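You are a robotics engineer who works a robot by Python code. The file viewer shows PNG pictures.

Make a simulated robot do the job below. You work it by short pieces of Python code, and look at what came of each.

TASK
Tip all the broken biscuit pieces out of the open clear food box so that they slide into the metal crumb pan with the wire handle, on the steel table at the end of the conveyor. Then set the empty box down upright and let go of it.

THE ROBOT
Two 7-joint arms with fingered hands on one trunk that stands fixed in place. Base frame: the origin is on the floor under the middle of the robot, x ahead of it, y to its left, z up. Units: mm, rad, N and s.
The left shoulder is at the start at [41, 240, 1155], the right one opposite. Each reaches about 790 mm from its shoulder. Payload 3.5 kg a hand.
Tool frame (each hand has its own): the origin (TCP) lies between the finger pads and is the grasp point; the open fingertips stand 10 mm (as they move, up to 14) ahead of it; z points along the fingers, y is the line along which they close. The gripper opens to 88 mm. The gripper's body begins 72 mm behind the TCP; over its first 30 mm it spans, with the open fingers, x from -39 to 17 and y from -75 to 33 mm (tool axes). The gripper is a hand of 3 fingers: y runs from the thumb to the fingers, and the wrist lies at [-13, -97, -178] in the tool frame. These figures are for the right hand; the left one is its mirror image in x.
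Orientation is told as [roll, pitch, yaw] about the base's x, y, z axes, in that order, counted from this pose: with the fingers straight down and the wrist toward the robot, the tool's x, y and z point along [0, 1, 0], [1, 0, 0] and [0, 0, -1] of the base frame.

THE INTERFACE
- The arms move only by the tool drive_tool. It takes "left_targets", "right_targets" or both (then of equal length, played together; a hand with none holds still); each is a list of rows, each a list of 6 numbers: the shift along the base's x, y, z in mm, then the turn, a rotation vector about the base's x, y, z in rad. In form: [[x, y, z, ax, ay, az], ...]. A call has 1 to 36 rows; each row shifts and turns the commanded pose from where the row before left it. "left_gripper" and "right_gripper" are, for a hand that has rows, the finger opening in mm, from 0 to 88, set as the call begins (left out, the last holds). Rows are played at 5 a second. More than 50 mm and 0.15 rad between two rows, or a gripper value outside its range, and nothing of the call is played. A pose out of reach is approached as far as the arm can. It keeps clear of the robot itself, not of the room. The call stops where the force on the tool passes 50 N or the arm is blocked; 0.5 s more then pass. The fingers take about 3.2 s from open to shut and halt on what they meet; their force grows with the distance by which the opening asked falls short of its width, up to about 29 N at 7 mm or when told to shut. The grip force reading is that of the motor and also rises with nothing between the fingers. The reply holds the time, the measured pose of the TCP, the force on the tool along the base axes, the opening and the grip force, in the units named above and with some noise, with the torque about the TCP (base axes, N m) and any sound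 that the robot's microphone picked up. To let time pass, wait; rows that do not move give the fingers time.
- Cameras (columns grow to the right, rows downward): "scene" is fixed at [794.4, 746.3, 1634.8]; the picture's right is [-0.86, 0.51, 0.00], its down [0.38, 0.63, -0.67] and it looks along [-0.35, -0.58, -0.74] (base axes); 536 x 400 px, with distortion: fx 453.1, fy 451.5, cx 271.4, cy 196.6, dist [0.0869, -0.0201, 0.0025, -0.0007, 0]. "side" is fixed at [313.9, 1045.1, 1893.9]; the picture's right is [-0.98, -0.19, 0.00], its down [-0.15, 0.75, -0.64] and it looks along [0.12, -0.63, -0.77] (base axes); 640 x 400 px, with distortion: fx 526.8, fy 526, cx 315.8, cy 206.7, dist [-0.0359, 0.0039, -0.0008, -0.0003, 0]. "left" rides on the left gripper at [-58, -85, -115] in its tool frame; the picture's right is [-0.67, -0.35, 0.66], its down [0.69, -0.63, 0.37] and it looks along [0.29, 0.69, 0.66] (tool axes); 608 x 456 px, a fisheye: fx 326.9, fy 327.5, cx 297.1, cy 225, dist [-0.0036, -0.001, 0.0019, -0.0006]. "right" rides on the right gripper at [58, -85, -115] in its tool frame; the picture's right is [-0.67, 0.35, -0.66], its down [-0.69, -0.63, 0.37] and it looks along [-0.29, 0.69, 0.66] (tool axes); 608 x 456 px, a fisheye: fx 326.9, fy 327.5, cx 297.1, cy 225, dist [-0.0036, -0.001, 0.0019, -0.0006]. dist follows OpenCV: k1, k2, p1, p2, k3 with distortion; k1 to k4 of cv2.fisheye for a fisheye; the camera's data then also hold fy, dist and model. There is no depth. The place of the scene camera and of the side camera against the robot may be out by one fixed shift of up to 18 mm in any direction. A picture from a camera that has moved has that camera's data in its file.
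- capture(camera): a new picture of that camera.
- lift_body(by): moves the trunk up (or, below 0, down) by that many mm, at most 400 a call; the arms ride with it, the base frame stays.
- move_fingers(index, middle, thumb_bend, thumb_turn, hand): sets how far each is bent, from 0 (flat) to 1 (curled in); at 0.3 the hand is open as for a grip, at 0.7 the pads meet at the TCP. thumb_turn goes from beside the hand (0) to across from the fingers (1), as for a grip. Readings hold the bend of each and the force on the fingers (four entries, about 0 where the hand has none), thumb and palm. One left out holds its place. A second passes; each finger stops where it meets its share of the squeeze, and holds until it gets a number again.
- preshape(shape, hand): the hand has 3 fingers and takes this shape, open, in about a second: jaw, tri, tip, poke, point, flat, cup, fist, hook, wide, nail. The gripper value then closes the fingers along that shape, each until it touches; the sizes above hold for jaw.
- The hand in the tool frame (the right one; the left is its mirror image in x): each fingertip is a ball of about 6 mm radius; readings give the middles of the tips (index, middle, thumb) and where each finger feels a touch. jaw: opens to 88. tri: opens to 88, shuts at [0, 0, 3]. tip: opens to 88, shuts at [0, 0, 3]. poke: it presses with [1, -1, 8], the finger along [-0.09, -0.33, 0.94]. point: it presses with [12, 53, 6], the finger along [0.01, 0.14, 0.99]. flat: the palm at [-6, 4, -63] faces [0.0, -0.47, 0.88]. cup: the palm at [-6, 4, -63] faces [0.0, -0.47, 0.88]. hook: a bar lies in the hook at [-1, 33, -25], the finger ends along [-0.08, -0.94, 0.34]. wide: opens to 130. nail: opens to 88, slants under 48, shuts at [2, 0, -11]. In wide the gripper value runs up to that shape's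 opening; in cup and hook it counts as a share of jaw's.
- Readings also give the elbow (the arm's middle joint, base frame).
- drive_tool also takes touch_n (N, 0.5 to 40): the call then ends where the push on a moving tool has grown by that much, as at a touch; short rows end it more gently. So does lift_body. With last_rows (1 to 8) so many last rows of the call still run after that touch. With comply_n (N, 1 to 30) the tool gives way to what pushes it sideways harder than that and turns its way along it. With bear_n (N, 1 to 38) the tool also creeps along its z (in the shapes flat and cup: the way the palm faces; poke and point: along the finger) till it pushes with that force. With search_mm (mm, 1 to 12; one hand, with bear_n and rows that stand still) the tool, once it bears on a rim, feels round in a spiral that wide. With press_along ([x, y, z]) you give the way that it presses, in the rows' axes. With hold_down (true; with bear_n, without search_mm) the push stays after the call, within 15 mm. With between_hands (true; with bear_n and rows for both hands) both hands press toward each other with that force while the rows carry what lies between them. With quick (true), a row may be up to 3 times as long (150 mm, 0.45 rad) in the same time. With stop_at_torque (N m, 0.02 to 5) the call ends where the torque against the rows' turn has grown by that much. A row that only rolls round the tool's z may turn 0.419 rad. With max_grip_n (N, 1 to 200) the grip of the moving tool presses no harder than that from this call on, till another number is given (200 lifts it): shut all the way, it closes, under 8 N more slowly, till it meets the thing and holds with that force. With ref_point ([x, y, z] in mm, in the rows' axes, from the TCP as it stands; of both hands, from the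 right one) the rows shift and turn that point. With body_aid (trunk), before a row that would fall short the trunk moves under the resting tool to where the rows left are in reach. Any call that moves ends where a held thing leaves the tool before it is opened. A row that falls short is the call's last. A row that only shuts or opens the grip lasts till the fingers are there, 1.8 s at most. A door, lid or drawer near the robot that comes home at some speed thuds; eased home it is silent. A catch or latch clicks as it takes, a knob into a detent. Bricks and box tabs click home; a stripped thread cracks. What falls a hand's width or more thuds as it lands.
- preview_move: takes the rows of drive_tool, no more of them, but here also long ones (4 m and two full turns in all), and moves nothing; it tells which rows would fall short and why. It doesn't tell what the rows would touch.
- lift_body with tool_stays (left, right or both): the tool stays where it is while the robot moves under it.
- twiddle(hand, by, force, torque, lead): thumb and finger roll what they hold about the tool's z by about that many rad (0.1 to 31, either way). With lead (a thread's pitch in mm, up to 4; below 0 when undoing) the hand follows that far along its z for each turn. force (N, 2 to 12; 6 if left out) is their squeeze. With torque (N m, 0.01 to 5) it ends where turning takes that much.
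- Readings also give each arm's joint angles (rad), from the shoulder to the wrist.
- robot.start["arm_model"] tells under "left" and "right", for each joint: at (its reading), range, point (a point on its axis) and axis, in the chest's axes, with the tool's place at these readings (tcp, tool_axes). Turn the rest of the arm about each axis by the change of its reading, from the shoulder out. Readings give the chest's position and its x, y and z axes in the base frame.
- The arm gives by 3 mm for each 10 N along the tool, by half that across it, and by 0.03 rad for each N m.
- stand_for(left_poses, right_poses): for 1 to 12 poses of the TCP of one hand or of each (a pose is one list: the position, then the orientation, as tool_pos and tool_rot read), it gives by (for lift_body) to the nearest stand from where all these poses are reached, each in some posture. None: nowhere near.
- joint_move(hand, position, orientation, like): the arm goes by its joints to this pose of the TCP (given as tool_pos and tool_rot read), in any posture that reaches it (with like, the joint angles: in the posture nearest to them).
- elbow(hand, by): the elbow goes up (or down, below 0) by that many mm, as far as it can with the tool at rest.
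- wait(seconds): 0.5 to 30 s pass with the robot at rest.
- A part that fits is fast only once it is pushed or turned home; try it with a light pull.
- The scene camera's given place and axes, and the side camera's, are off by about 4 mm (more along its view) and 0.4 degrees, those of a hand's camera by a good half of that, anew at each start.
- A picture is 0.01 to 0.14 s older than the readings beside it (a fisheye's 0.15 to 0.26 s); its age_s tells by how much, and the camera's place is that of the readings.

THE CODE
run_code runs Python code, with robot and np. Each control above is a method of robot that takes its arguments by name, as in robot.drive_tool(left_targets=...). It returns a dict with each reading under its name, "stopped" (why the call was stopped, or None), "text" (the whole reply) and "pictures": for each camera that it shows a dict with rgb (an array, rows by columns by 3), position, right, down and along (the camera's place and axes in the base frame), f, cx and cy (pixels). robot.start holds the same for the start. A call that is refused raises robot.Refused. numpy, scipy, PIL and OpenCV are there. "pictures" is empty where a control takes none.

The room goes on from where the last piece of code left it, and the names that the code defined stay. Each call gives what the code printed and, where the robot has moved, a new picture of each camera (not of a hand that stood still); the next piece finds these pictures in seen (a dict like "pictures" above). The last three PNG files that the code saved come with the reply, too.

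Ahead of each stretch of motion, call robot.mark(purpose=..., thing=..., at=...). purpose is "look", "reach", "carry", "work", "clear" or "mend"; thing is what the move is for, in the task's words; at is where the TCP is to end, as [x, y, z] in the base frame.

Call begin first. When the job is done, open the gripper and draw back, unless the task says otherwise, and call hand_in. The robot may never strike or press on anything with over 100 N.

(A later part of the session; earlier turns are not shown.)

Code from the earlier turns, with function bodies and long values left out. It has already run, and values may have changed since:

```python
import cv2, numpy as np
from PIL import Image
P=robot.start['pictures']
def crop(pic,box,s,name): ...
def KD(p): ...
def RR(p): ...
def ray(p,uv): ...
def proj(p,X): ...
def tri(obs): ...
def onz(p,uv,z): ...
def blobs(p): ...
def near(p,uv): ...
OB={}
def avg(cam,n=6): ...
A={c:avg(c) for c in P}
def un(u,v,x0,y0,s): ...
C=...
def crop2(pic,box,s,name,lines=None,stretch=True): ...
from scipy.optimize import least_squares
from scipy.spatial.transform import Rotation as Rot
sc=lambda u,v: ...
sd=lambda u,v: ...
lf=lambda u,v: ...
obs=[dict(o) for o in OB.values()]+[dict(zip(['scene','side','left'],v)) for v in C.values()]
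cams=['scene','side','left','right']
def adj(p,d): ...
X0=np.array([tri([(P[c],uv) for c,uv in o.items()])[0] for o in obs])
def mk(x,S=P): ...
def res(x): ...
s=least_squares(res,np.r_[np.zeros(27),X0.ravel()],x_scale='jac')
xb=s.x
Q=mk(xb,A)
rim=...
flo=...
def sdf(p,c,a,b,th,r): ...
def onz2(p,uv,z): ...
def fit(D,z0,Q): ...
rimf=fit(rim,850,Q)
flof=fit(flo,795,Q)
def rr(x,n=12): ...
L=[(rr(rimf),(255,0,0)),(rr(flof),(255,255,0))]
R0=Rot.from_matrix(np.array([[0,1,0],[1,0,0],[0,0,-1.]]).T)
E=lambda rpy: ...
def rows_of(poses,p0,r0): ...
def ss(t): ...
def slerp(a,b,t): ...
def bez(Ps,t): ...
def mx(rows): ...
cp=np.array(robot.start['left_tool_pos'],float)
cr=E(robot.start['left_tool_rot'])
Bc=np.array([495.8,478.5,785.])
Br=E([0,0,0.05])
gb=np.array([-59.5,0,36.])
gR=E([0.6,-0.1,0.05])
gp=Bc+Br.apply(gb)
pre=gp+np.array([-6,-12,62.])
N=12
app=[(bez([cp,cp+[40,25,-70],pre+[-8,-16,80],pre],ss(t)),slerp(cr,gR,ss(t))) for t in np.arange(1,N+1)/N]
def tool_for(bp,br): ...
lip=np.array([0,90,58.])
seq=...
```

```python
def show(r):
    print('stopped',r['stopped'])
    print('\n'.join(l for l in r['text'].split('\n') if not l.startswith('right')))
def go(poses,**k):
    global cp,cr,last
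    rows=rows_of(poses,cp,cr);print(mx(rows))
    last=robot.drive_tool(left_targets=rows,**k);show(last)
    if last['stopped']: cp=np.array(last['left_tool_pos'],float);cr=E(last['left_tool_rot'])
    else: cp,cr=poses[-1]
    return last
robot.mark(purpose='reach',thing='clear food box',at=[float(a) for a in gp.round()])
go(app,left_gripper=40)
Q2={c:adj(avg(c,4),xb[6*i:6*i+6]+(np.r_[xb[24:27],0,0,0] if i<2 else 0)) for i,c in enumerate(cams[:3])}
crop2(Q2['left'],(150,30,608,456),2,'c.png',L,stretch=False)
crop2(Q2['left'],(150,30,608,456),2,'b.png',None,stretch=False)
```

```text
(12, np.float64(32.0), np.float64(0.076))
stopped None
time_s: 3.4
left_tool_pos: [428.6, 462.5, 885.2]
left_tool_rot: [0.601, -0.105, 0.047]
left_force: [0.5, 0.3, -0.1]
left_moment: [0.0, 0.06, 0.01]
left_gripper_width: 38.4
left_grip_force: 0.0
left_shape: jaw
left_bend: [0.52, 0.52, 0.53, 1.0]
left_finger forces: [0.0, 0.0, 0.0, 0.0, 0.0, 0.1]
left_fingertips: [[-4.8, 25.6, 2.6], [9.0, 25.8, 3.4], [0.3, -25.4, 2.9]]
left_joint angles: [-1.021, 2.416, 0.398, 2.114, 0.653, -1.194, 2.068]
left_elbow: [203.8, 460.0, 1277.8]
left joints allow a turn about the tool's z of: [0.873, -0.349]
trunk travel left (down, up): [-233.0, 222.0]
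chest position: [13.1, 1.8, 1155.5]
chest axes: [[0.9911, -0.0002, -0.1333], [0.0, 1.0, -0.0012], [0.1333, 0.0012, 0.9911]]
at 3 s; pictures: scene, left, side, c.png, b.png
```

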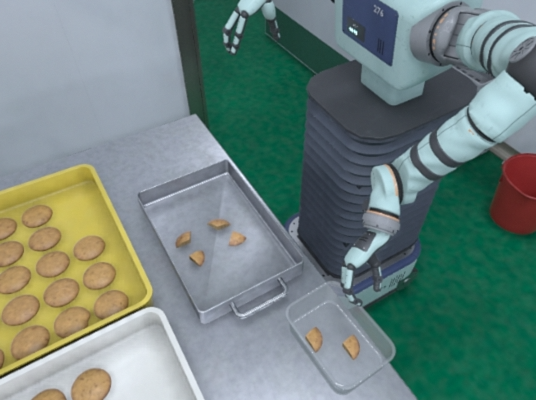

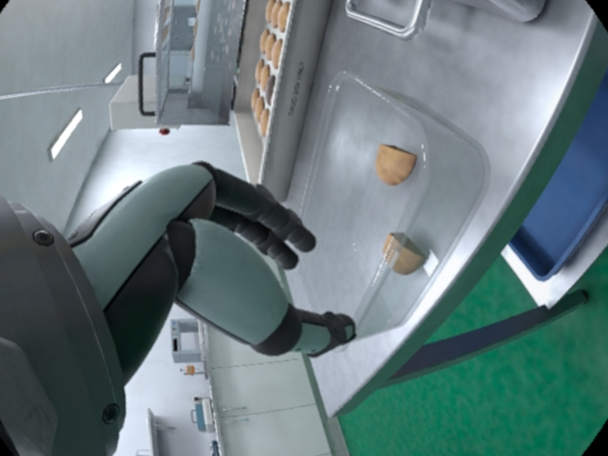

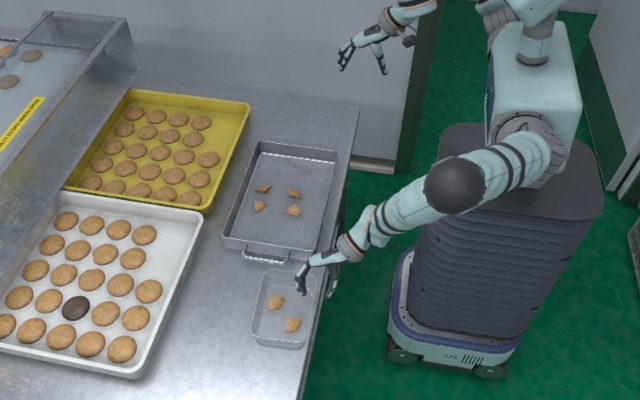

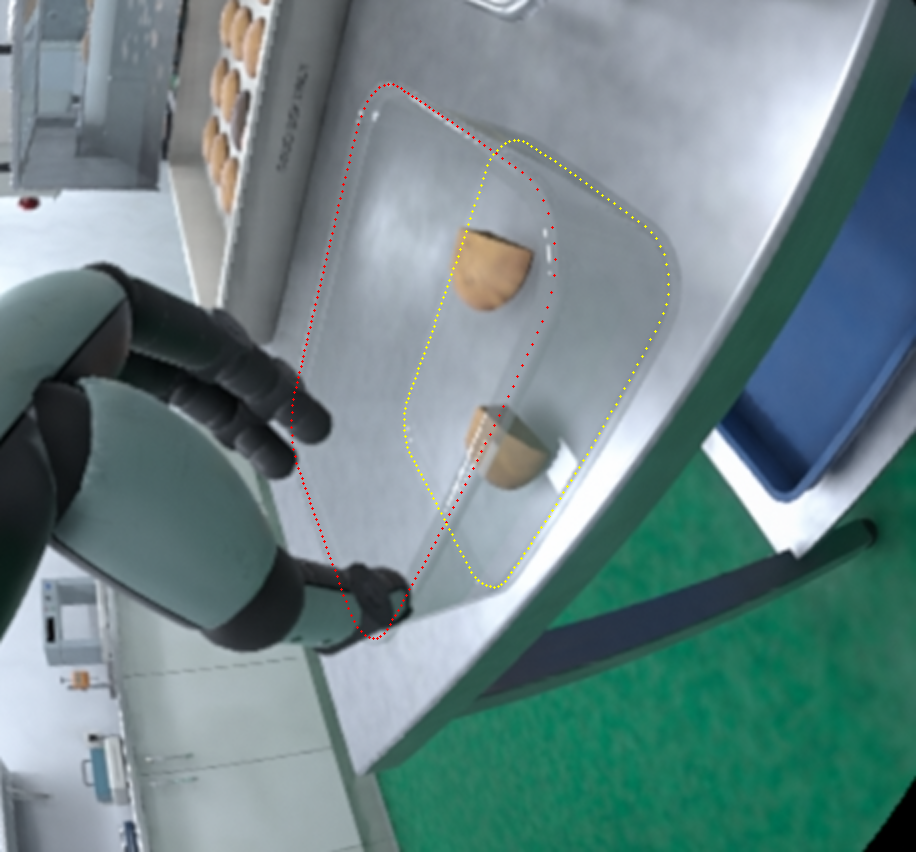

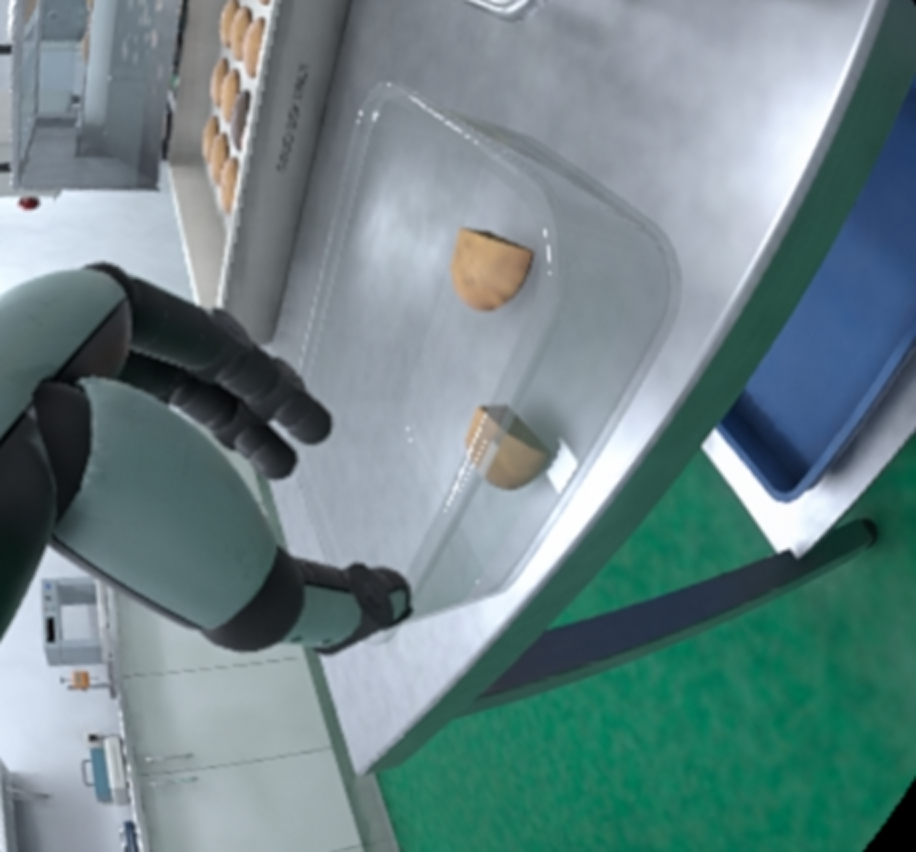

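```python
gR=E([0.6,-0.09,0.05])
dn=[(cp+(gp-cp)*ss(t),slerp(cr,gR,t)) for t in np.arange(1,6)/5]
pv=robot.preview_move(left_targets=rows_of(dn,cp,cr));print(pv['text'])
if 'every row is in reach' in pv['text']:
    r=go(dn)
    if not r['stopped'] and np.linalg.norm(r['left_force'])<3 and np.linalg.norm(np.array(r['left_tool_pos'])-gp)<5:
        r=go([(gp,gR)],left_gripper=0)
```

```text
left hand would fall short: row 4, 5 (row 4: joint 1, 2 at its end (1 is at the shoulder); short by 17.0 mm and 0.0 rad; another posture of the arm reaches the last pose; with body_aid the robot looks for a place from which the rows are in reach)
left fingertips at the last pose, as now bent (base frame): [[461.0, 473.0, 820.0], [460.0, 484.0, 828.0], [409.0, 474.0, 818.0]]
at 3 s; pictures: scene, side
```

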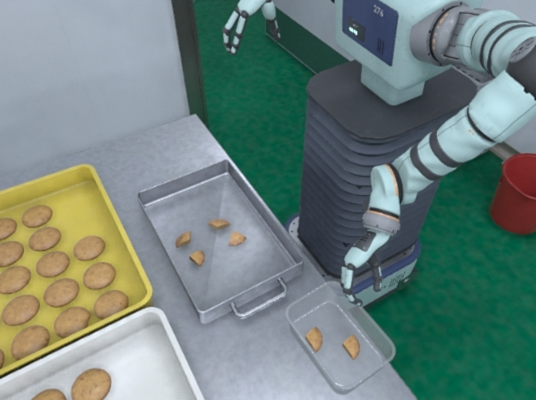

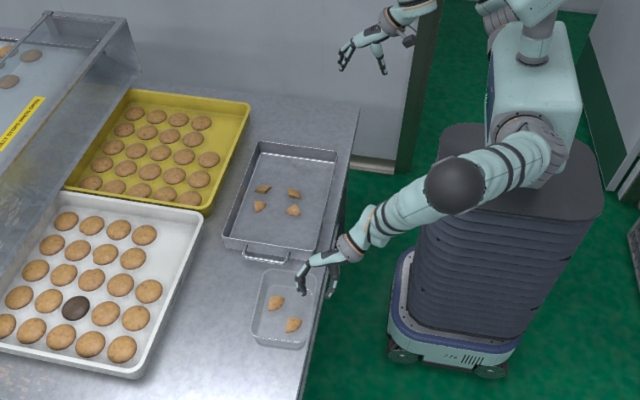

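```python
AM=robot.start['arm_model']['left'];lim=np.array(AM['range'])
Cp=np.array(last['chest position']);Cx=np.array(last['chest axes']).T
def fk(q,dz=0):
    R=np.eye(3);t=np.zeros(3);pts=[]
    for i in range(7):
        p=np.array(AM['point'][i]);a=np.array(AM['axis'][i]);pts.append(R@p+t)
        Ri=Rot.from_rotvec(a/np.linalg.norm(a)*(q[i]-AM['at'][i])).as_matrix()
        t=t+R@(p-Ri@p);R=R@Ri
    pts.append(R@np.array(AM['tcp'])+t)
    pts=np.array(pts)@Cx.T+Cp+[0,0,dz]
    return pts,Rot.from_matrix(Cx@R@np.array(AM['tool_axes']).T)*R0.inv()
q0=np.array(last['left_joint angles']);pts_,r_=fk(q0);print(pts_.round(),r_.as_euler('xyz'))
def ik(q,p,r,ez=None,dz=0):
    def f(x):
        a,b=fk(x,dz);o=[a[-1]-p,(b*r.inv()).as_rotvec()*300,(x-q)*0.5]
        if ez is not None:o.append([(a[3,2]-ez)*0.3])
        return np.concatenate(o)
    s=least_squares(f,np.clip(q,lim[:,0]+.021,lim[:,1]-.021),bounds=(lim[:,0]+.02,lim[:,1]-.02));return s.x,np.linalg.norm(s.fun[:6])
q=q0
for ez in range(1290,1000,-30):
    q,e=ik(q,cp,cr,ez);print(ez,q.round(2),round(e,1),fk(q)[0][3].round())
for dz in(0,-62):
    q=q0;print('grasp',dz)
    for ez in range(1260,1000,-30):
        q,e=ik(q,gp,gR,ez,dz);print(ez,q.round(2),round(e,1),fk(q,dz)[0][3].round())
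def pourseq(yaw=0.05):
    seq=[]
    for th in np.linspace(0,2.3,17):
        br=E([-th,0,yaw]);lz=max(822,822+(br.apply(lip)-br.apply([0,81,0]))[2])+40*max(0,1-th)
        seq.append(tool_for(np.array([577,225,lz])-br.apply(lip),br))
    return seq
for roll in(0.6,0.55,0.5,0.45,0.4):
    gR=E([roll,-0.09,0.05])
    dn=[(cp+(gp-cp)*ss(t),slerp(cr,gR,ss(t))) for t in np.arange(1,6)/5]
    ps=pourseq()
    car=[(bez([gp,gp+[0,0,110],gp+[0,-60,100],ps[0][0]],t),gR) for t in np.arange(1,13)/12]
    print(roll,robot.preview_move(left_targets=rows_of(dn+car+ps,cp,cr))['text'])
gR=E([0.6,-0.09,0.05])
print(robot.stand_for(left_poses=[[float(a) for a in np.r_[p,r.as_euler('xyz')]] for p,r in [(gp,gR)]+pourseq()[::2]]))
```

```text
[[  51.  173. 1151.]
 [  35.  238. 1163.]
 [  81.  304. 1203.]
 [ 206.  459. 1277.]
 [ 258.  441. 1198.]
 [ 319.  366. 1029.]
 [ 355.  392.  997.]
 [ 428.  461.  887.]] [ 0.60259491 -0.10780743  0.0451726 ]
1290 [-0.96  2.54  0.26  2.09  0.63 -1.12  2.19] 0.0 [ 228.  432. 1290.]
1260 [-1.13  2.35  0.54  2.08  0.67 -1.21  1.97] 0.0 [ 196.  473. 1262.]
1230 [-1.13  2.34  0.54  2.08  0.67 -1.21  1.97] 0.5 [ 195.  474. 1262.]
1200 [-1.13  2.34  0.54  2.09  0.67 -1.21  1.97] 1.0 [ 194.  475. 1261.]
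1170 [-1.13  2.34  0.54  2.09  0.66 -1.21  1.96] 1.5 [ 193.  475. 1261.]
1140 [-1.13  2.33  0.55  2.09  0.66 -1.21  1.96] 2.0 [ 193.  476. 1261.]
1110 [-1.13  2.33  0.55  2.09  0.66 -1.2   1.96] 2.6 [ 192.  477. 1261.]
1080 [-1.13  2.33  0.55  2.09  0.66 -1.2   1.95] 3.1 [ 191.  477. 1261.]
1050 [-1.13  2.32  0.55  2.09  0.66 -1.2   1.95] 3.7 [ 190.  478. 1261.]
1020 [-1.13  2.32  0.55  2.09  0.66 -1.2   1.95] 4.3 [ 189.  479. 1261.]
grasp 0
1260 [-1.13  2.55  0.32  1.98  0.5  -1.04  2.23] 26.8 [ 237.  439. 1262.]
1230 [-1.13  2.55  0.32  1.98  0.5  -1.04  2.23] 26.8 [ 237.  439. 1262.]
1200 [-1.13  2.55  0.32  1.98  0.5  -1.04  2.23] 26.8 [ 237.  439. 1262.]
1170 [-1.13  2.55  0.32  1.98  0.5  -1.04  2.23] 26.8 [ 237.  439. 1262.]
1140 [-1.13  2.55  0.32  1.98  0.5  -1.04  2.23] 26.8 [ 237.  439. 1262.]
1110 [-1.13  2.55  0.32  1.98  0.5  -1.04  2.24] 26.8 [ 237.  439. 1262.]
1080 [-1.13  2.55  0.32  1.98  0.5  -1.04  2.24] 26.8 [ 237.  439. 1262.]
1050 [-1.13  2.55  0.32  1.98  0.5  -1.04  2.24] 26.8 [ 237.  439. 1262.]
1020 [-1.13  2.55  0.32  1.98  0.5  -1.04  2.24] 26.8 [ 237.  439. 1262.]
grasp -62
1260 [-0.94  2.55  0.22  2.06  0.6  -1.04  2.17] 2.6 [ 227.  431. 1232.]
1230 [-0.95  2.55  0.24  2.05  0.61 -1.05  2.17] 0.1 [ 228.  432. 1229.]
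1200 [-1.13  2.34  0.53  2.04  0.66 -1.15  1.92] 0.0 [ 194.  475. 1200.]
1170 [-1.13  2.33  0.54  2.04  0.66 -1.15  1.92] 0.5 [ 192.  476. 1199.]
1140 [-1.13  2.33  0.54  2.04  0.66 -1.15  1.91] 1.0 [ 192.  477. 1199.]
1110 [-1.13  2.33  0.54  2.04  0.66 -1.15  1.91] 1.5 [ 191.  477. 1199.]
1080 [-1.13  2.32  0.54  2.04  0.66 -1.14  1.91] 2.0 [ 190.  478. 1199.]
1050 [-1.13  2.32  0.54  2.05  0.65 -1.14  1.91] 2.6 [ 189.  478. 1199.]
1020 [-1.13  2.32  0.55  2.05  0.65 -1.14  1.9 ] 3.1 [ 188.  479. 1199.]
0.6 left hand would fall short: row 4, 5, 14, 15, 16, 17, 18, 19, 20, 21, 22, 23, 24, 25, 26, 27, 28, 29, 30, 31, 32, 33, 34 (row 4: joint 1, 2 at its end (1 is at the shoulder); short by 17.0 mm and 0.0 rad; another posture of the arm reaches the last pose; with body_aid the robot looks for a place from which the rows are in reach)
left fingertips at the last pose, as now bent (base frame): [[540.0, 265.0, 910.0], [539.0, 263.0, 896.0], [488.0, 258.0, 908.0]]
0.55 left hand would fall short: row 4, 5, 14, 15, 16, 17, 18, 19, 20, 21, 22, 23, 24, 25, 26, 27, 28, 29, 30, 31, 32, 33, 34 (row 4: joint 1, 2 at its end (1 is at the shoulder); short by 12.0 mm and 0.0 rad; another posture of the arm reaches the last pose; with body_aid the robot looks for a place from which the rows are in reach)
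left fingertips at the last pose, as now bent (base frame): [[540.0, 265.0, 910.0], [540.0, 263.0, 896.0], [488.0, 258.0, 908.0]]
0.5 left hand would fall short: row 4, 5, 14, 15, 16, 17, 18, 19, 20, 21, 22, 23, 24, 25, 26, 27, 28, 29, 30, 31, 32, 33, 34 (row 4: joint 1, 2 at its end (1 is at the shoulder); short by 6.0 mm and 0.0 rad; another posture of the arm reaches the last pose; with body_aid the robot looks for a place from which the rows are in reach)
left fingertips at the last pose, as now bent (base frame): [[540.0, 266.0, 910.0], [540.0, 262.0, 896.0], [488.0, 258.0, 908.0]]
0.45 left hand would fall short: row 5, 14, 15, 16, 17, 18, 19, 20, 21, 22, 23, 24, 25, 26, 27, 28, 29, 30, 31, 32, 33, 34 (row 5: joint 1, 2 at its end (1 is at the shoulder); short by 7.0 mm and 0.017 rad; another posture of the arm reaches the last pose; with body_aid the robot looks for a place from which the rows are in reach)
left fingertips at the last pose, as now bent (base frame): [[540.0, 266.0, 910.0], [540.0, 262.0, 897.0], [488.0, 258.0, 908.0]]
0.4 left hand would fall short: row 15, 16, 17, 18, 19, 20, 21, 22, 23, 24, 25, 26, 27, 28, 29, 30, 31, 32, 33, 34 (row 15: joint 1, 2 at its end (1 is at the shoulder); short by 54.0 mm and 0.0 rad; another posture of the arm reaches the last pose; with body_aid the robot looks for a place from which the rows are in reach)
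left fingertips at the last pose, as now bent (base frame): [[540.0, 266.0, 910.0], [540.0, 262.0, 897.0], [488.0, 258.0, 908.0]]
{'stopped': None, 'text': 'by: 0.0', 'by': 0.0, 'pictures': {}}
at 3 s; pictures: scene, side
```

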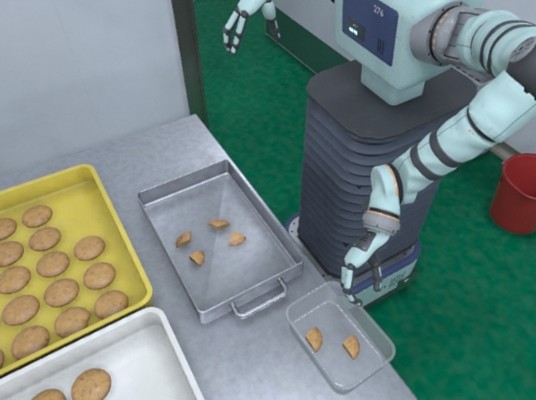

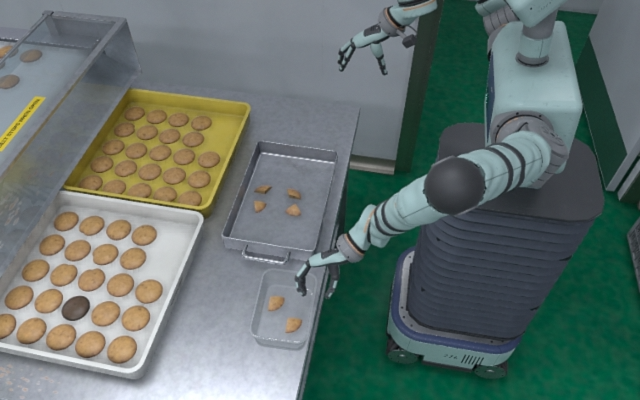

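```python
def boxpts():
    top=rr([0,0,58,66,90,0,26],5);bot=rr([0,0,0,57,81,0,21],5);return np.r_[top,bot]
BP=boxpts()
def path(lipxy=(565,235),thmax=2.25,yaw=0.05,n1=14,n2=16,th1=0.9):
    # carry with part of the tilt on the way, then tip about the lip
    def at(th):
        br=E([-th,0,yaw]);low=br.apply(BP)[:,2].min();l=br.apply(lip)
        zl=820+25*max(0,(1.5-th))/0.6
        return np.array([lipxy[0]-l[0],lipxy[1]-l[1],zl-low]),br
    b1,r1=at(th1);out=[]
    for t in np.arange(1,n1+1)/n1:
        bp=bez([Bc,Bc+[0,0,120],b1+[-20,120,10],b1],t);u=ss(np.clip((t-0.3)/0.7,0,1))
        out.append((bp,E([-th1*u,0,0.05+(yaw-0.05)*u])))
    out+=[at(th) for th in np.linspace(th1,thmax,n2+1)[1:]]
    return out
def margin(q,p,r,dz):
    # best distance from the limits over the self motion
    def f(x):
        a,b=fk(x,dz);m=np.minimum(x-lim[:,0],lim[:,1]-x)
        return np.concatenate([a[-1]-p,(b*r.inv()).as_rotvec()*300,(x-q)*0.05,np.exp(-m*5)*1.0])
    s=least_squares(f,q);x=s.x;return x,np.minimum(x-lim[:,0],lim[:,1]-x).min(),np.linalg.norm(s.fun[:6])
for dz in(-130,-170,-210):
    for yaw in (0.05,):
        pth=[tool_for(*b) for b in path(yaw=yaw)];q=q0;ms=[]
        for t in(.3,.6,1):q,m,e=margin(q,cp,cr,dz*t)
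        for p,r in [(gp,gR)]+pth:
            q,m,e=margin(q,p,r,dz);ms.append(round(float(m),2))
        print(dz,yaw,ms,q.round(2),fk(q,dz)[0][3:7].round().tolist())
        up=np.array([0,0,-dz]);seq=[(cp+up*t,cr) for t in(.25,.5,.75,1)]+[(gp+up,gR)]+[(p+up,r) for p,r in pth]
        print(robot.preview_move(left_targets=rows_of(seq,cp,cr))['text'])
for ez in(1277,1200,1120,1060):
    qn,e=ik(np.array([1.5,1.2,-2.0,2.1,0.65,-1.2,1.8]),cp,cr,ez);print(ez,qn.round(2),e)
    print([ (fk(q0+(qn-q0)*t)[0][-1]-cp).round().tolist() for t in np.linspace(0,1,9)])
```

```text
-130 0.05 [0.37, 0.34, 0.33, 0.32, 0.31, 0.32, 0.33, 0.32, 0.3, 0.28, 0.25, 0.22, 0.18, 0.13, 0.06, 0.1, 0.13, 0.16, 0.19, 0.2, 0.23, 0.09, 0.23, 0.23, 0.22, 0.21, 0.19, 0.16, 0.11, 0.06, -0.0] [-1.16  2.54  0.38  1.7   1.16  1.43  1.53] [[237.0, 441.0, 1129.0], [298.0, 452.0, 1056.0], [385.0, 435.0, 883.0], [423.0, 395.0, 885.0]]
left hand would fall short: row 28, 29, 30, 31, 32, 33, 34, 35 (row 28: joint 1 at its end (1 is at the shoulder); short by 10.0 mm and 0.105 rad; another posture of the arm reaches the last pose; with body_aid the robot looks for a place from which the rows are in reach)
left fingertips at the last pose, as now bent (base frame): [[528.0, 270.0, 1039.0], [528.0, 269.0, 1026.0], [477.0, 264.0, 1037.0]]
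-170 0.05 [0.34, 0.33, 0.32, 0.32, 0.33, 0.34, 0.36, 0.35, 0.32, 0.3, 0.27, 0.24, 0.2, 0.15, 0.09, 0.13, 0.17, 0.2, 0.23, 0.25, 0.27, 0.29, 0.15, -0.15, -0.37, -0.48, -0.55, -0.61, -0.65, -0.69, -0.72] [-1.84  2.16  1.74  1.69  3.58 -0.55 -0.06] [[152.0, 508.0, 1051.0], [245.0, 502.0, 1026.0], [416.0, 434.0, 965.0], [452.0, 393.0, 954.0]]
every row is in reach
left fingertips at the last pose, as now bent (base frame): [[528.0, 270.0, 1079.0], [528.0, 269.0, 1066.0], [477.0, 264.0, 1077.0]]
-210 0.05 [0.33, 0.34, 0.35, 0.35, 0.36, 0.38, 0.4, 0.36, 0.33, 0.3, 0.28, 0.25, 0.21, 0.17, 0.1, 0.15, 0.19, 0.22, 0.26, 0.29, 0.31, 0.33, 0.34, 0.12, -0.14, -0.36, -0.49, -0.57, -0.62, -0.66, -0.7] [-1.8   2.11  1.77  1.73  3.56 -0.52 -0.  ] [[140.0, 511.0, 1022.0], [234.0, 504.0, 1004.0], [408.0, 433.0, 954.0], [445.0, 393.0, 944.0]]
left hand would fall short: row 30, 31, 32, 33, 34, 35 (row 30: joint 1, 5 at its end (1 is at the shoulder); short by 10.0 mm and 0.105 rad; another posture of the arm reaches the last pose; with body_aid the robot looks for a place from which the rows are in reach)
left fingertips at the last pose, as now bent (base frame): [[528.0, 270.0, 1119.0], [528.0, 269.0, 1106.0], [477.0, 264.0, 1117.0]]
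1277 [ 1.92  1.52 -2.55  2.19  0.59 -1.3   1.97] 0.8780874914231299
[[-3.0, -3.0, 4.0], [-19.0, 81.0, 57.0], [-51.0, 133.0, 75.0], [-76.0, 149.0, 56.0], [-81.0, 132.0, 19.0], [-67.0, 90.0, -16.0], [-43.0, 42.0, -34.0], [-20.0, 7.0, -29.0], [0.0, -0.0, 1.0]]
1200 [ 1.16  1.67 -1.62  2.21  0.66 -1.39  1.7 ] 0.003082490270396565
[[-3.0, -3.0, 4.0], [-10.0, 59.0, 50.0], [-29.0, 103.0, 76.0], [-48.0, 128.0, 79.0], [-59.0, 132.0, 65.0], [-57.0, 116.0, 42.0], [-44.0, 85.0, 19.0], [-23.0, 43.0, 4.0], [0.0, -0.0, -0.0]]
1120 [ 0.28  1.5  -0.56  2.19  0.72 -1.51  1.39] 0.008078855949806386
[[-3.0, -3.0, 4.0], [-6.0, 42.0, 39.0], [-17.0, 75.0, 61.0], [-29.0, 96.0, 69.0], [-38.0, 104.0, 64.0], [-40.0, 99.0, 50.0], [-34.0, 79.0, 32.0], [-20.0, 45.0, 14.0], [0.0, -0.0, -0.0]]
1060 [ 0.1   1.29 -0.27  2.17  0.71 -1.59  1.18] 0.006298659130166803
[[-3.0, -3.0, 4.0], [-5.0, 41.0, 39.0], [-16.0, 75.0, 61.0], [-28.0, 97.0, 69.0], [-38.0, 106.0, 65.0], [-41.0, 100.0, 51.0], [-36.0, 81.0, 32.0], [-21.0, 47.0, 13.0], [0.0, -0.0, -0.0]]
at 3 s; pictures: scene, side
```

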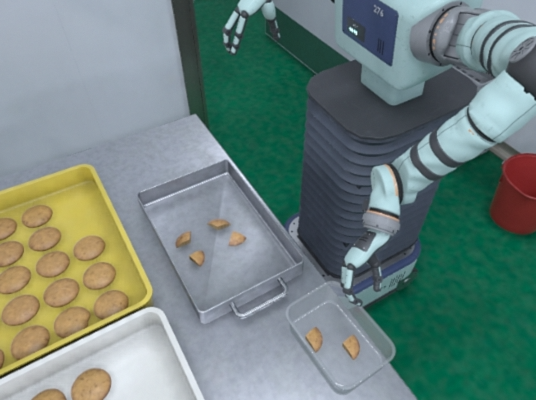

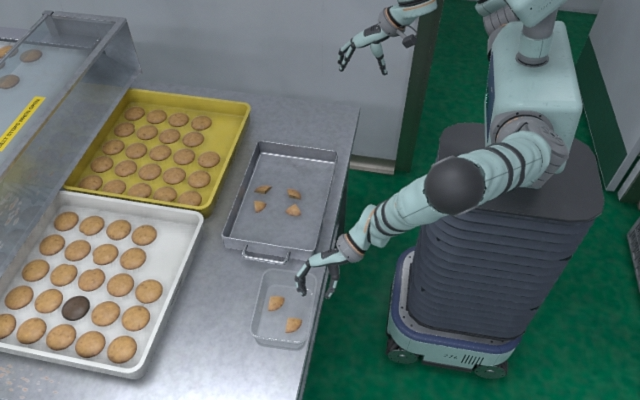

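```python
def track(q,poses,dz=0,w=0.3,sub=2,pr=True):
    out=[];p0,r0=poses[0]
    for p1,r1 in poses:
        for t in np.arange(1,sub+1)/sub:
            p=p0+(p1-p0)*t;r=slerp(r0,r1,t)
            def f(x):
                a,b=fk(x,dz);m=np.minimum(x-lim[:,0],lim[:,1]-x)
                return np.concatenate([a[-1]-p,(b*r.inv()).as_rotvec()*300,(x-q)*1.0,np.exp(-m*4)*w*3])
            q=least_squares(f,q,method='lm').x
        p0,r0=p1,r1;out.append(q)
    return np.array(out)
qn,e=ik(np.array([0.1,1.29,-0.27,2.17,0.71,-1.59,1.18]),cp,cr,1060)
qm,e=ik(qn,cp,cr,1000);print(qm.round(2))
for qq in(qn,qm):
  for yaw in(0.05,0.35):
    pth=[(cp,cr),(gp,gR)]+[tool_for(*b) for b in path(yaw=yaw)]
    T=track(qq,pth);print('yaw',yaw)
    for i in list(range(1,len(T),3)):
        a=fk(T[i])[0];print(i,T[i].round(2),a[3].round(),a[5].round(),a[7].round())
```

```text
[ 0.04  1.06 -0.08  2.17  0.67 -1.65  0.96]
yaw 0.05
1 [ 0.11  1.19 -0.38  2.02  0.51 -1.43  1.14] [  85.  515. 1029.] [331. 380. 966.] [436. 476. 821.]
4 [ 0.19  1.22 -0.3   2.16  0.74 -1.68  1.17] [ 103.  518. 1041.] [ 337.  352. 1029.] [443. 448. 884.]
7 [ 0.39  1.06 -0.3   2.23  0.96 -2.03  1.27] [ 150.  490. 1010.] [ 353.  297. 1074.] [459. 380. 923.]
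10 [ 0.51  0.9  -0.25  2.21  1.17 -2.07  1.42] [187. 459. 987.] [ 370.  274. 1108.] [479. 300. 939.]
13 [ 0.55  0.72 -0.24  2.15  1.16 -1.9   1.49] [205. 417. 955.] [ 387.  250. 1101.] [499. 214. 936.]
16 [ 0.55  0.61 -0.26  2.1   1.08 -1.77  1.5 ] [208. 389. 935.] [ 395.  229. 1084.] [509. 164. 929.]
19 [ 0.39  0.6  -0.11  2.06  1.15 -1.47  1.31] [166. 397. 917.] [ 393.  283. 1052.] [508. 182. 919.]
22 [ 0.27  0.56  0.01  1.96  1.33 -1.23  1.07] [130. 396. 903.] [ 390.  334. 1010.] [507. 203. 908.]
25 [ 0.22  0.53  0.12  1.84  1.62 -1.12  0.87] [112. 391. 895.] [388. 378. 976.] [506. 226. 912.]
28 [ 0.2   0.46  0.22  1.69  1.93 -1.13  0.67] [105. 376. 886.] [386. 412. 933.] [505. 249. 911.]
31 [ 0.21  0.38  0.3   1.51  2.21 -1.23  0.55] [109. 356. 877.] [385. 435. 883.] [504. 271. 904.]
yaw 0.35
1 [ 0.11  1.19 -0.38  2.02  0.51 -1.43  1.14] [  85.  515. 1029.] [331. 380. 966.] [436. 476. 821.]
4 [ 0.2   1.22 -0.3   2.15  0.74 -1.67  1.16] [ 105.  517. 1040.] [ 341.  353. 1029.] [446. 449. 884.]
7 [ 0.43  1.03 -0.32  2.18  0.96 -2.05  1.28] [ 162.  484. 1006.] [ 367.  295. 1074.] [471. 381. 923.]
10 [ 0.6   0.82 -0.3   2.13  1.16 -2.23  1.59] [213. 435. 979.] [ 395.  254. 1108.] [499. 295. 939.]
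13 [ 0.65  0.62 -0.34  2.08  1.06 -2.13  1.84] [235. 384. 952.] [ 405.  207. 1101.] [523. 202. 936.]
16 [ 0.65  0.53 -0.39  2.05  0.91 -1.97  1.91] [236. 361. 938.] [ 405.  179. 1084.] [532. 151. 929.]
19 [ 0.46  0.59 -0.29  2.1   0.83 -1.56  1.79] [185. 389. 921.] [ 386.  230. 1052.] [526. 167. 919.]
22 [ 0.28  0.61 -0.18  2.09  0.81 -1.15  1.64] [131. 403. 908.] [ 369.  278. 1010.] [519. 187. 908.]
25 [ 0.15  0.64 -0.11  2.04  0.92 -0.78  1.47] [ 91. 415. 907.] [353. 319. 976.] [511. 209. 912.]
28 [ 0.07  0.75 -0.16  1.94  1.18 -0.32  1.2 ] [ 69. 442. 927.] [342. 351. 933.] [503. 231. 911.]
31 [ 0.19  1.08 -0.61  1.8   1.01  0.44  1.37] [101. 496. 996.] [334. 373. 883.] [496. 252. 904.]
yaw 0.05
1 [ 0.04  1.01 -0.2   2.01  0.48 -1.45  0.94] [ 67. 492. 985.] [331. 380. 966.] [436. 476. 821.]
4 [ 0.13  1.01 -0.13  2.15  0.69 -1.73  0.97] [ 90. 492. 988.] [ 337.  352. 1029.] [443. 448. 884.]
7 [ 0.33  0.84 -0.15  2.23  0.88 -2.11  1.09] [144. 456. 958.] [ 353.  297. 1074.] [459. 380. 923.]
10 [ 0.47  0.67 -0.1   2.21  1.12 -2.22  1.28] [185. 413. 938.] [ 370.  274. 1108.] [479. 300. 939.]
13 [ 0.51  0.52 -0.11  2.15  1.13 -2.05  1.38] [201. 372. 920.] [ 387.  250. 1101.] [499. 214. 936.]
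16 [ 0.51  0.44 -0.15  2.1   1.05 -1.89  1.4 ] [202. 348. 908.] [ 395.  229. 1084.] [509. 164. 929.]
19 [ 0.39  0.43 -0.    2.06  1.15 -1.61  1.23] [164. 357. 894.] [ 393.  283. 1052.] [508. 182. 919.]
22 [ 0.28  0.41  0.13  1.96  1.33 -1.39  1.03] [133. 357. 883.] [ 390.  334. 1010.] [507. 203. 908.]
25 [ 0.24  0.39  0.23  1.85  1.59 -1.29  0.87] [118. 356. 879.] [388. 378. 976.] [506. 226. 912.]
28 [ 0.22  0.35  0.32  1.69  1.88 -1.27  0.72] [112. 348. 875.] [386. 412. 933.] [505. 249. 911.]
31 [ 0.24  0.3   0.39  1.51  2.15 -1.33  0.61] [115. 337. 871.] [385. 435. 883.] [504. 271. 904.]
yaw 0.35
1 [ 0.04  1.01 -0.2   2.01  0.48 -1.45  0.94] [ 67. 492. 985.] [331. 380. 966.] [436. 476. 821.]
4 [ 0.14  1.01 -0.13  2.14  0.69 -1.73  0.96] [ 92. 492. 988.] [ 341.  353. 1029.] [446. 449. 884.]
7 [ 0.37  0.82 -0.16  2.18  0.86 -2.12  1.1 ] [155. 449. 956.] [ 367.  295. 1074.] [471. 381. 923.]
10 [ 0.55  0.56 -0.12  2.12  1.03 -2.35  1.4 ] [209. 380. 930.] [ 395.  254. 1108.] [499. 295. 939.]
13 [ 0.6   0.4  -0.17  2.07  0.94 -2.22  1.65] [225. 331. 915.] [ 405.  207. 1101.] [523. 202. 936.]
16 [ 0.59  0.35 -0.25  2.05  0.82 -2.03  1.74] [223. 316. 909.] [ 405.  179. 1084.] [532. 151. 929.]
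19 [ 0.43  0.42 -0.17  2.1   0.81 -1.65  1.64] [176. 347. 895.] [ 386.  230. 1052.] [526. 167. 919.]
22 [ 0.26  0.45 -0.07  2.09  0.84 -1.25  1.49] [125. 363. 884.] [ 369.  278. 1010.] [519. 187. 908.]
25 [ 0.14  0.47  0.01  2.04  1.01 -0.92  1.32] [ 88. 375. 882.] [353. 319. 976.] [511. 209. 912.]
28 [ 0.05  0.51  0.02  1.94  1.34 -0.6   1.  ] [ 60. 387. 887.] [342. 351. 933.] [503. 231. 911.]
31 [ 0.02  0.36  0.14  1.79  1.93 -0.64  0.48] [ 48. 350. 870.] [334. 373. 883.] [496. 252. 904.]
at 3 s; pictures: none, as the robot has not moved
```

```python
robot.mark(purpose='mend',thing='clear food box',at=[float(a) for a in pre.round()])
try:
    last=robot.joint_move(hand='left',position=[float(a) for a in pre],orientation=[0.6,-0.09,0.05],like=[float(a) for a in qn]);show(last)
    cp=pre.copy();cr=gR
    dn=[(cp+(gp-cp)*ss(t),gR) for t in np.arange(1,6)/5]
    print(robot.preview_move(left_targets=rows_of(dn+[tool_for(*b) for b in path()],cp,cr))['text'])
except robot.Refused as e: print('refused',e)
```

```text
stopped None
time_s: 5.6
left_tool_pos: [431.0, 464.2, 882.7]
left_tool_rot: [0.603, -0.085, 0.051]
left_force: [-0.7, 0.1, -1.0]
left_moment: [0.01, -0.02, 0.03]
left_gripper_width: 38.4
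left_grip_force: 0.1
left_shape: jaw
left_bend: [0.52, 0.52, 0.53, 1.0]
left_finger forces: [0.1, 0.0, 0.0, 0.0, 0.0, 0.0]
left_fingertips: [[-4.8, 25.6, 2.6], [9.0, 25.8, 3.4], [0.3, -25.4, 2.9]]
left_joint angles: [0.103, 1.279, -0.251, 2.18, 0.73, -1.614, 1.168]
left_elbow: [82.2, 527.3, 1058.4]
trunk travel left (down, up): [-233.0, 222.0]
chest position: [12.2, 2.0, 1156.6]
chest axes: [[0.9912, -0.0003, -0.1325], [0.0001, 1.0, -0.0015], [0.1325, 0.0015, 0.9912]]
every row is in reach
left fingertips at the last pose, as now bent (base frame): [[530.0, 272.0, 907.0], [529.0, 271.0, 893.0], [478.0, 265.0, 905.0]]
at 6 s; pictures: scene, side
```

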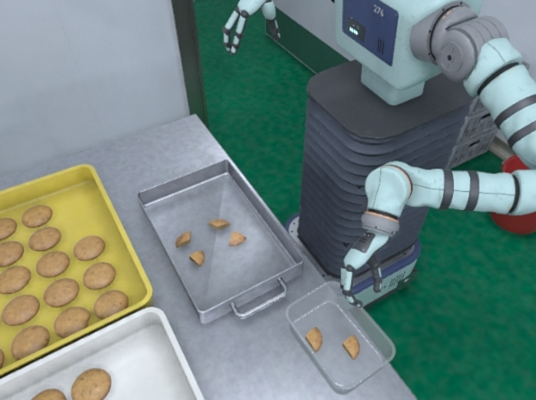

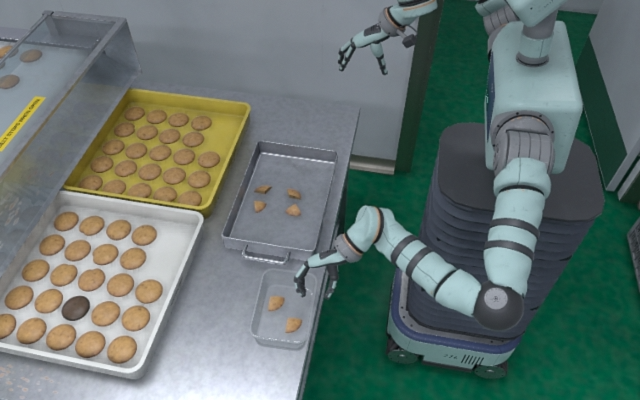

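```python
robot.mark(purpose='reach',thing='clear food box',at=[float(a) for a in gp.round()])
r=go(dn)
if not r['stopped'] and np.linalg.norm(r['left_force'])<3 and np.linalg.norm(np.array(r['left_tool_pos'])-gp)<5:
    r=go([(gp,gR)],left_gripper=0)
def look(n=3): return {c:adj(avg(c,n),xb[6*i:6*i+6]+(np.r_[xb[24:27],0,0,0] if i<2 else 0)) for i,c in enumerate(cams[:3])}
Q3=look()
crop2(Q3['left'],(150,0,608,456),2,'c.png',L,stretch=False)
crop2(Q3['scene'],(270,240,420,400),6,'a.png',L,stretch=False)
```

```text
(5, np.float64(18.8), np.float64(0.0))
stopped None
time_s: 7.0
left_tool_pos: [436.6, 477.1, 820.2]
left_tool_rot: [0.6, -0.086, 0.05]
left_force: [0.6, 0.0, 0.6]
left_moment: [-0.02, 0.0, -0.01]
left_gripper_width: 38.4
left_grip_force: 0.1
left_shape: jaw
left_bend: [0.52, 0.52, 0.53, 1.0]
left_finger forces: [0.0, 0.1, 0.0, 0.0, 0.0, 0.0]
left_fingertips: [[-4.8, 25.6, 2.6], [9.0, 25.8, 3.4], [0.3, -25.4, 2.9]]
left_joint angles: [0.101, 1.18, -0.358, 2.021, 0.518, -1.442, 1.122]
left_elbow: [84.3, 513.4, 1025.5]
left joints allow a turn about the tool's z of: [5.061, -2.793]
trunk travel left (down, up): [-233.0, 222.0]
chest position: [12.4, 2.0, 1156.6]
chest axes: [[0.9912, -0.0002, -0.1327], [0.0, 1.0, -0.0015], [0.1327, 0.0015, 0.9912]]
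(1, np.float64(0.0), np.float64(0.0))
stopped None
time_s: 8.9
left_tool_pos: [436.7, 477.3, 820.4]
left_tool_rot: [0.6, -0.088, 0.05]
left_force: [-0.2, 0.2, -0.1]
left_mean force: [0.12, -0.06, 0.17]
left_moment: [-0.01, -0.03, -0.01]
left_gripper_width: 0.2
left_grip_force: 29.1
left_shape: jaw
left_bend: [0.7, 0.71, 0.7, 1.0]
left_finger forces: [17.3, 9.6, 0.1, 0.1, 27.2, 0.0]
left_fingertips: [[-6.2, 4.2, 3.4], [6.7, 4.9, 2.8], [-1.3, -4.9, 2.6]]
left_touch: [[-6.4, 0.4, 3.4], [7.0, 0.7, 2.6], [-0.8, -1.7, 2.0]]
left_joint angles: [0.101, 1.18, -0.356, 2.021, 0.518, -1.44, 1.124]
left_elbow: [84.3, 513.4, 1025.5]
left joints allow a turn about the tool's z of: [5.061, -2.793]
trunk travel left (down, up): [-233.0, 222.0]
chest position: [12.4, 2.1, 1156.5]
chest axes: [[0.9912, -0.0002, -0.1327], [0.0, 1.0, -0.0016], [0.1327, 0.0016, 0.9912]]
at 9 s; pictures: scene, left, side, c.png, a.png
```

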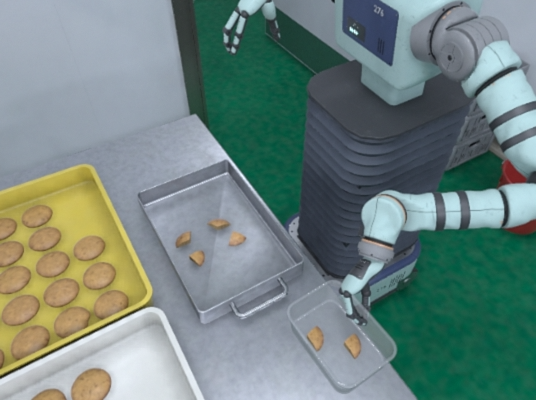

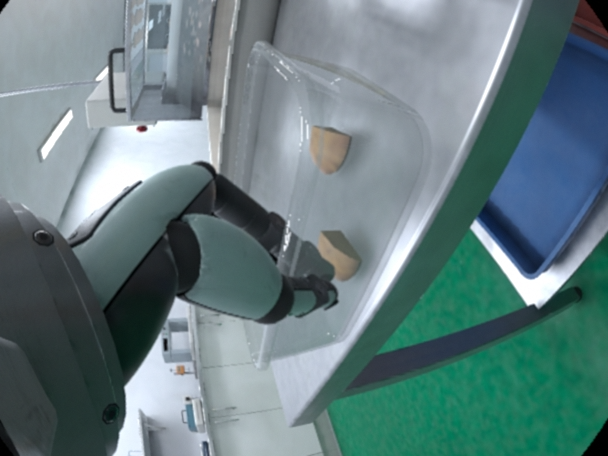

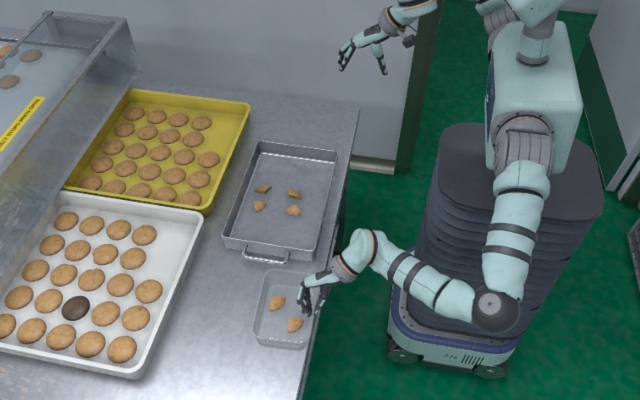

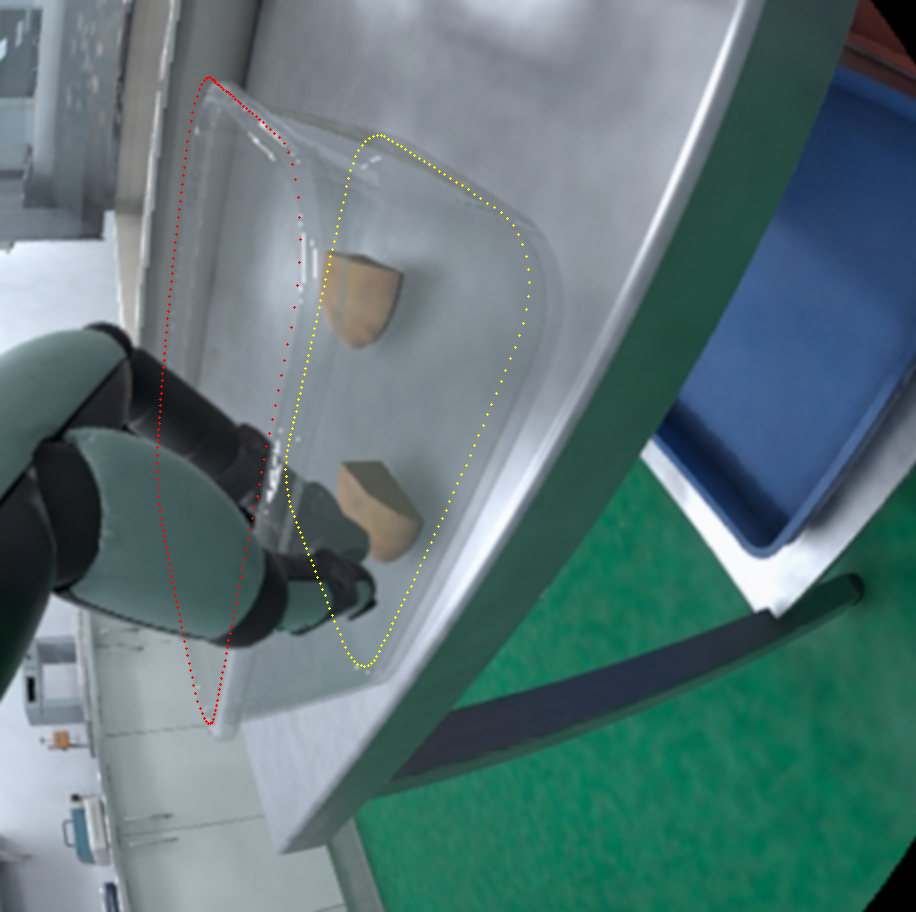

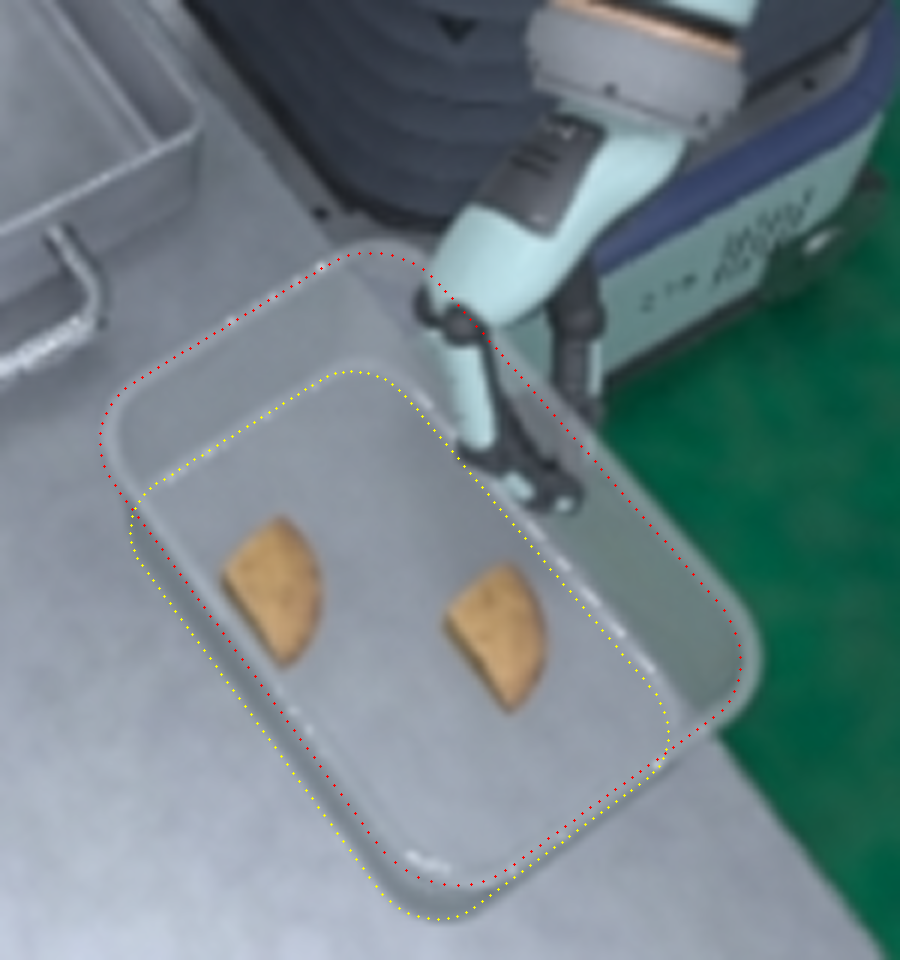

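```python
gb=np.array([-62.5,0,36.]);Bc=gp-Br.apply(gb)
LIP=np.array([570,228.])
def at(th):
    br=E([-th,0,0.05]);low=br.apply(BP)[:,2].min();l=br.apply(lip)
    zl=820+42*np.clip((1.6-th)/1.2,0,1)**1.5
    return np.array([LIP[0]-l[0],LIP[1]-l[1],zl-low]),br
th1=0.4;b1,r1=at(th1)
def carry(t):
    u=ss(np.clip((t-0.55)/0.45,0,1))
    return bez([Bc,Bc+[0,0,130],Bc+[20,-40,125],b1+[-15,110,10],b1],t),E([-th1*u,0,0.05])
obst=np.r_[rr([577,141,833,115,174,0,5]),rr([576,340,819,55,22,0,8])]
def clear(bp,br):
    q=np.abs(br.inv().apply(obst-bp)-[0,0,29])-[66,90,29]
    return np.linalg.norm(np.maximum(q,0),axis=1).min().round()
cs=[carry(ss(t)) for t in np.arange(1,17)/16]
print([clear(*b) for b in cs],[clear(*at(t)) for t in np.linspace(.4,2.3,10)])
ct=[tool_for(*b) for b in cs];print(mx(rows_of(ct,cp,cr)))
pv=robot.preview_move(left_targets=rows_of(ct+[tool_for(*at(t)) for t in np.linspace(.5,2.3,19)],cp,cr));print(pv['text'])
if 'every row is in reach' in pv['text'] and min(clear(*b) for b in cs)>=20:
    robot.mark(purpose='carry',thing='clear food box',at=[float(a) for a in ct[-1][0].round()])
    go(ct)
def overlay(b):
    bp,br=b
    return [(br.apply(rr([0,0,57.6,64,88,0,25]))+bp,(255,0,0)),(br.apply(rr([0,0,2.6,54,79,0,20]))+bp,(255,255,0))]
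Q4=look()
crop2(Q4['left'],(150,0,608,456),2,'c.png',overlay(cs[-1]),stretch=False)
crop2(Q4['scene'],(110,90,350,340),4,'a.png',overlay(cs[-1]),stretch=False)
```

```text
[np.float64(28.0), np.float64(28.0), np.float64(27.0), np.float64(36.0), np.float64(50.0), np.float64(62.0), np.float64(62.0), np.float64(68.0), np.float64(70.0), np.float64(67.0), np.float64(53.0), np.float64(47.0), np.float64(49.0), np.float64(49.0), np.float64(50.0), np.float64(50.0)] [np.float64(50.0), np.float64(46.0), np.float64(44.0), np.float64(44.0), np.float64(42.0), np.float64(42.0), np.float64(42.0), np.float64(42.0), np.float64(42.0), np.float64(41.0)]
(16, np.float64(45.2), np.float64(0.106))
every row is in reach
left fingertips at the last pose, as now bent (base frame): [[510.0, 267.0, 908.0], [510.0, 265.0, 895.0], [501.0, 266.0, 903.0]]
(16, np.float64(45.2), np.float64(0.106))
stopped None
time_s: 12.6
left_tool_pos: [510.5, 134.4, 926.9]
left_tool_rot: [0.198, -0.081, 0.084]
left_force: [-0.4, -0.6, -0.4]
left_moment: [0.0, 0.07, -0.01]
left_gripper_width: 0.2
left_grip_force: 28.3
left_shape: jaw
left_bend: [0.7, 0.69, 0.73, 1.0]
left_finger forces: [19.1, 12.3, 0.0, 0.0, 31.0, 0.1]
left_fingertips: [[-5.0, 3.8, 3.0], [9.8, 6.3, 4.3], [1.0, -3.8, 2.1]]
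left_touch: [[-4.7, 2.1, 1.2], [10.2, 1.7, 2.7], [0.9, -0.9, 2.8]]
left_joint angles: [0.808, 0.422, -0.569, 2.0, 1.049, -2.477, 1.737]
left_elbow: [273.5, 316.3, 953.0]
left joints allow a turn about the tool's z of: [2.967, -1.047]
trunk travel left (down, up): [-233.0, 222.0]
chest position: [13.4, 0.5, 1155.8]
chest axes: [[0.991, -0.0001, -0.1337], [0.0, 1.0, -0.0006], [0.1337, 0.0006, 0.991]]
at 13 s; pictures: scene, left, side, c.png, a.png
```

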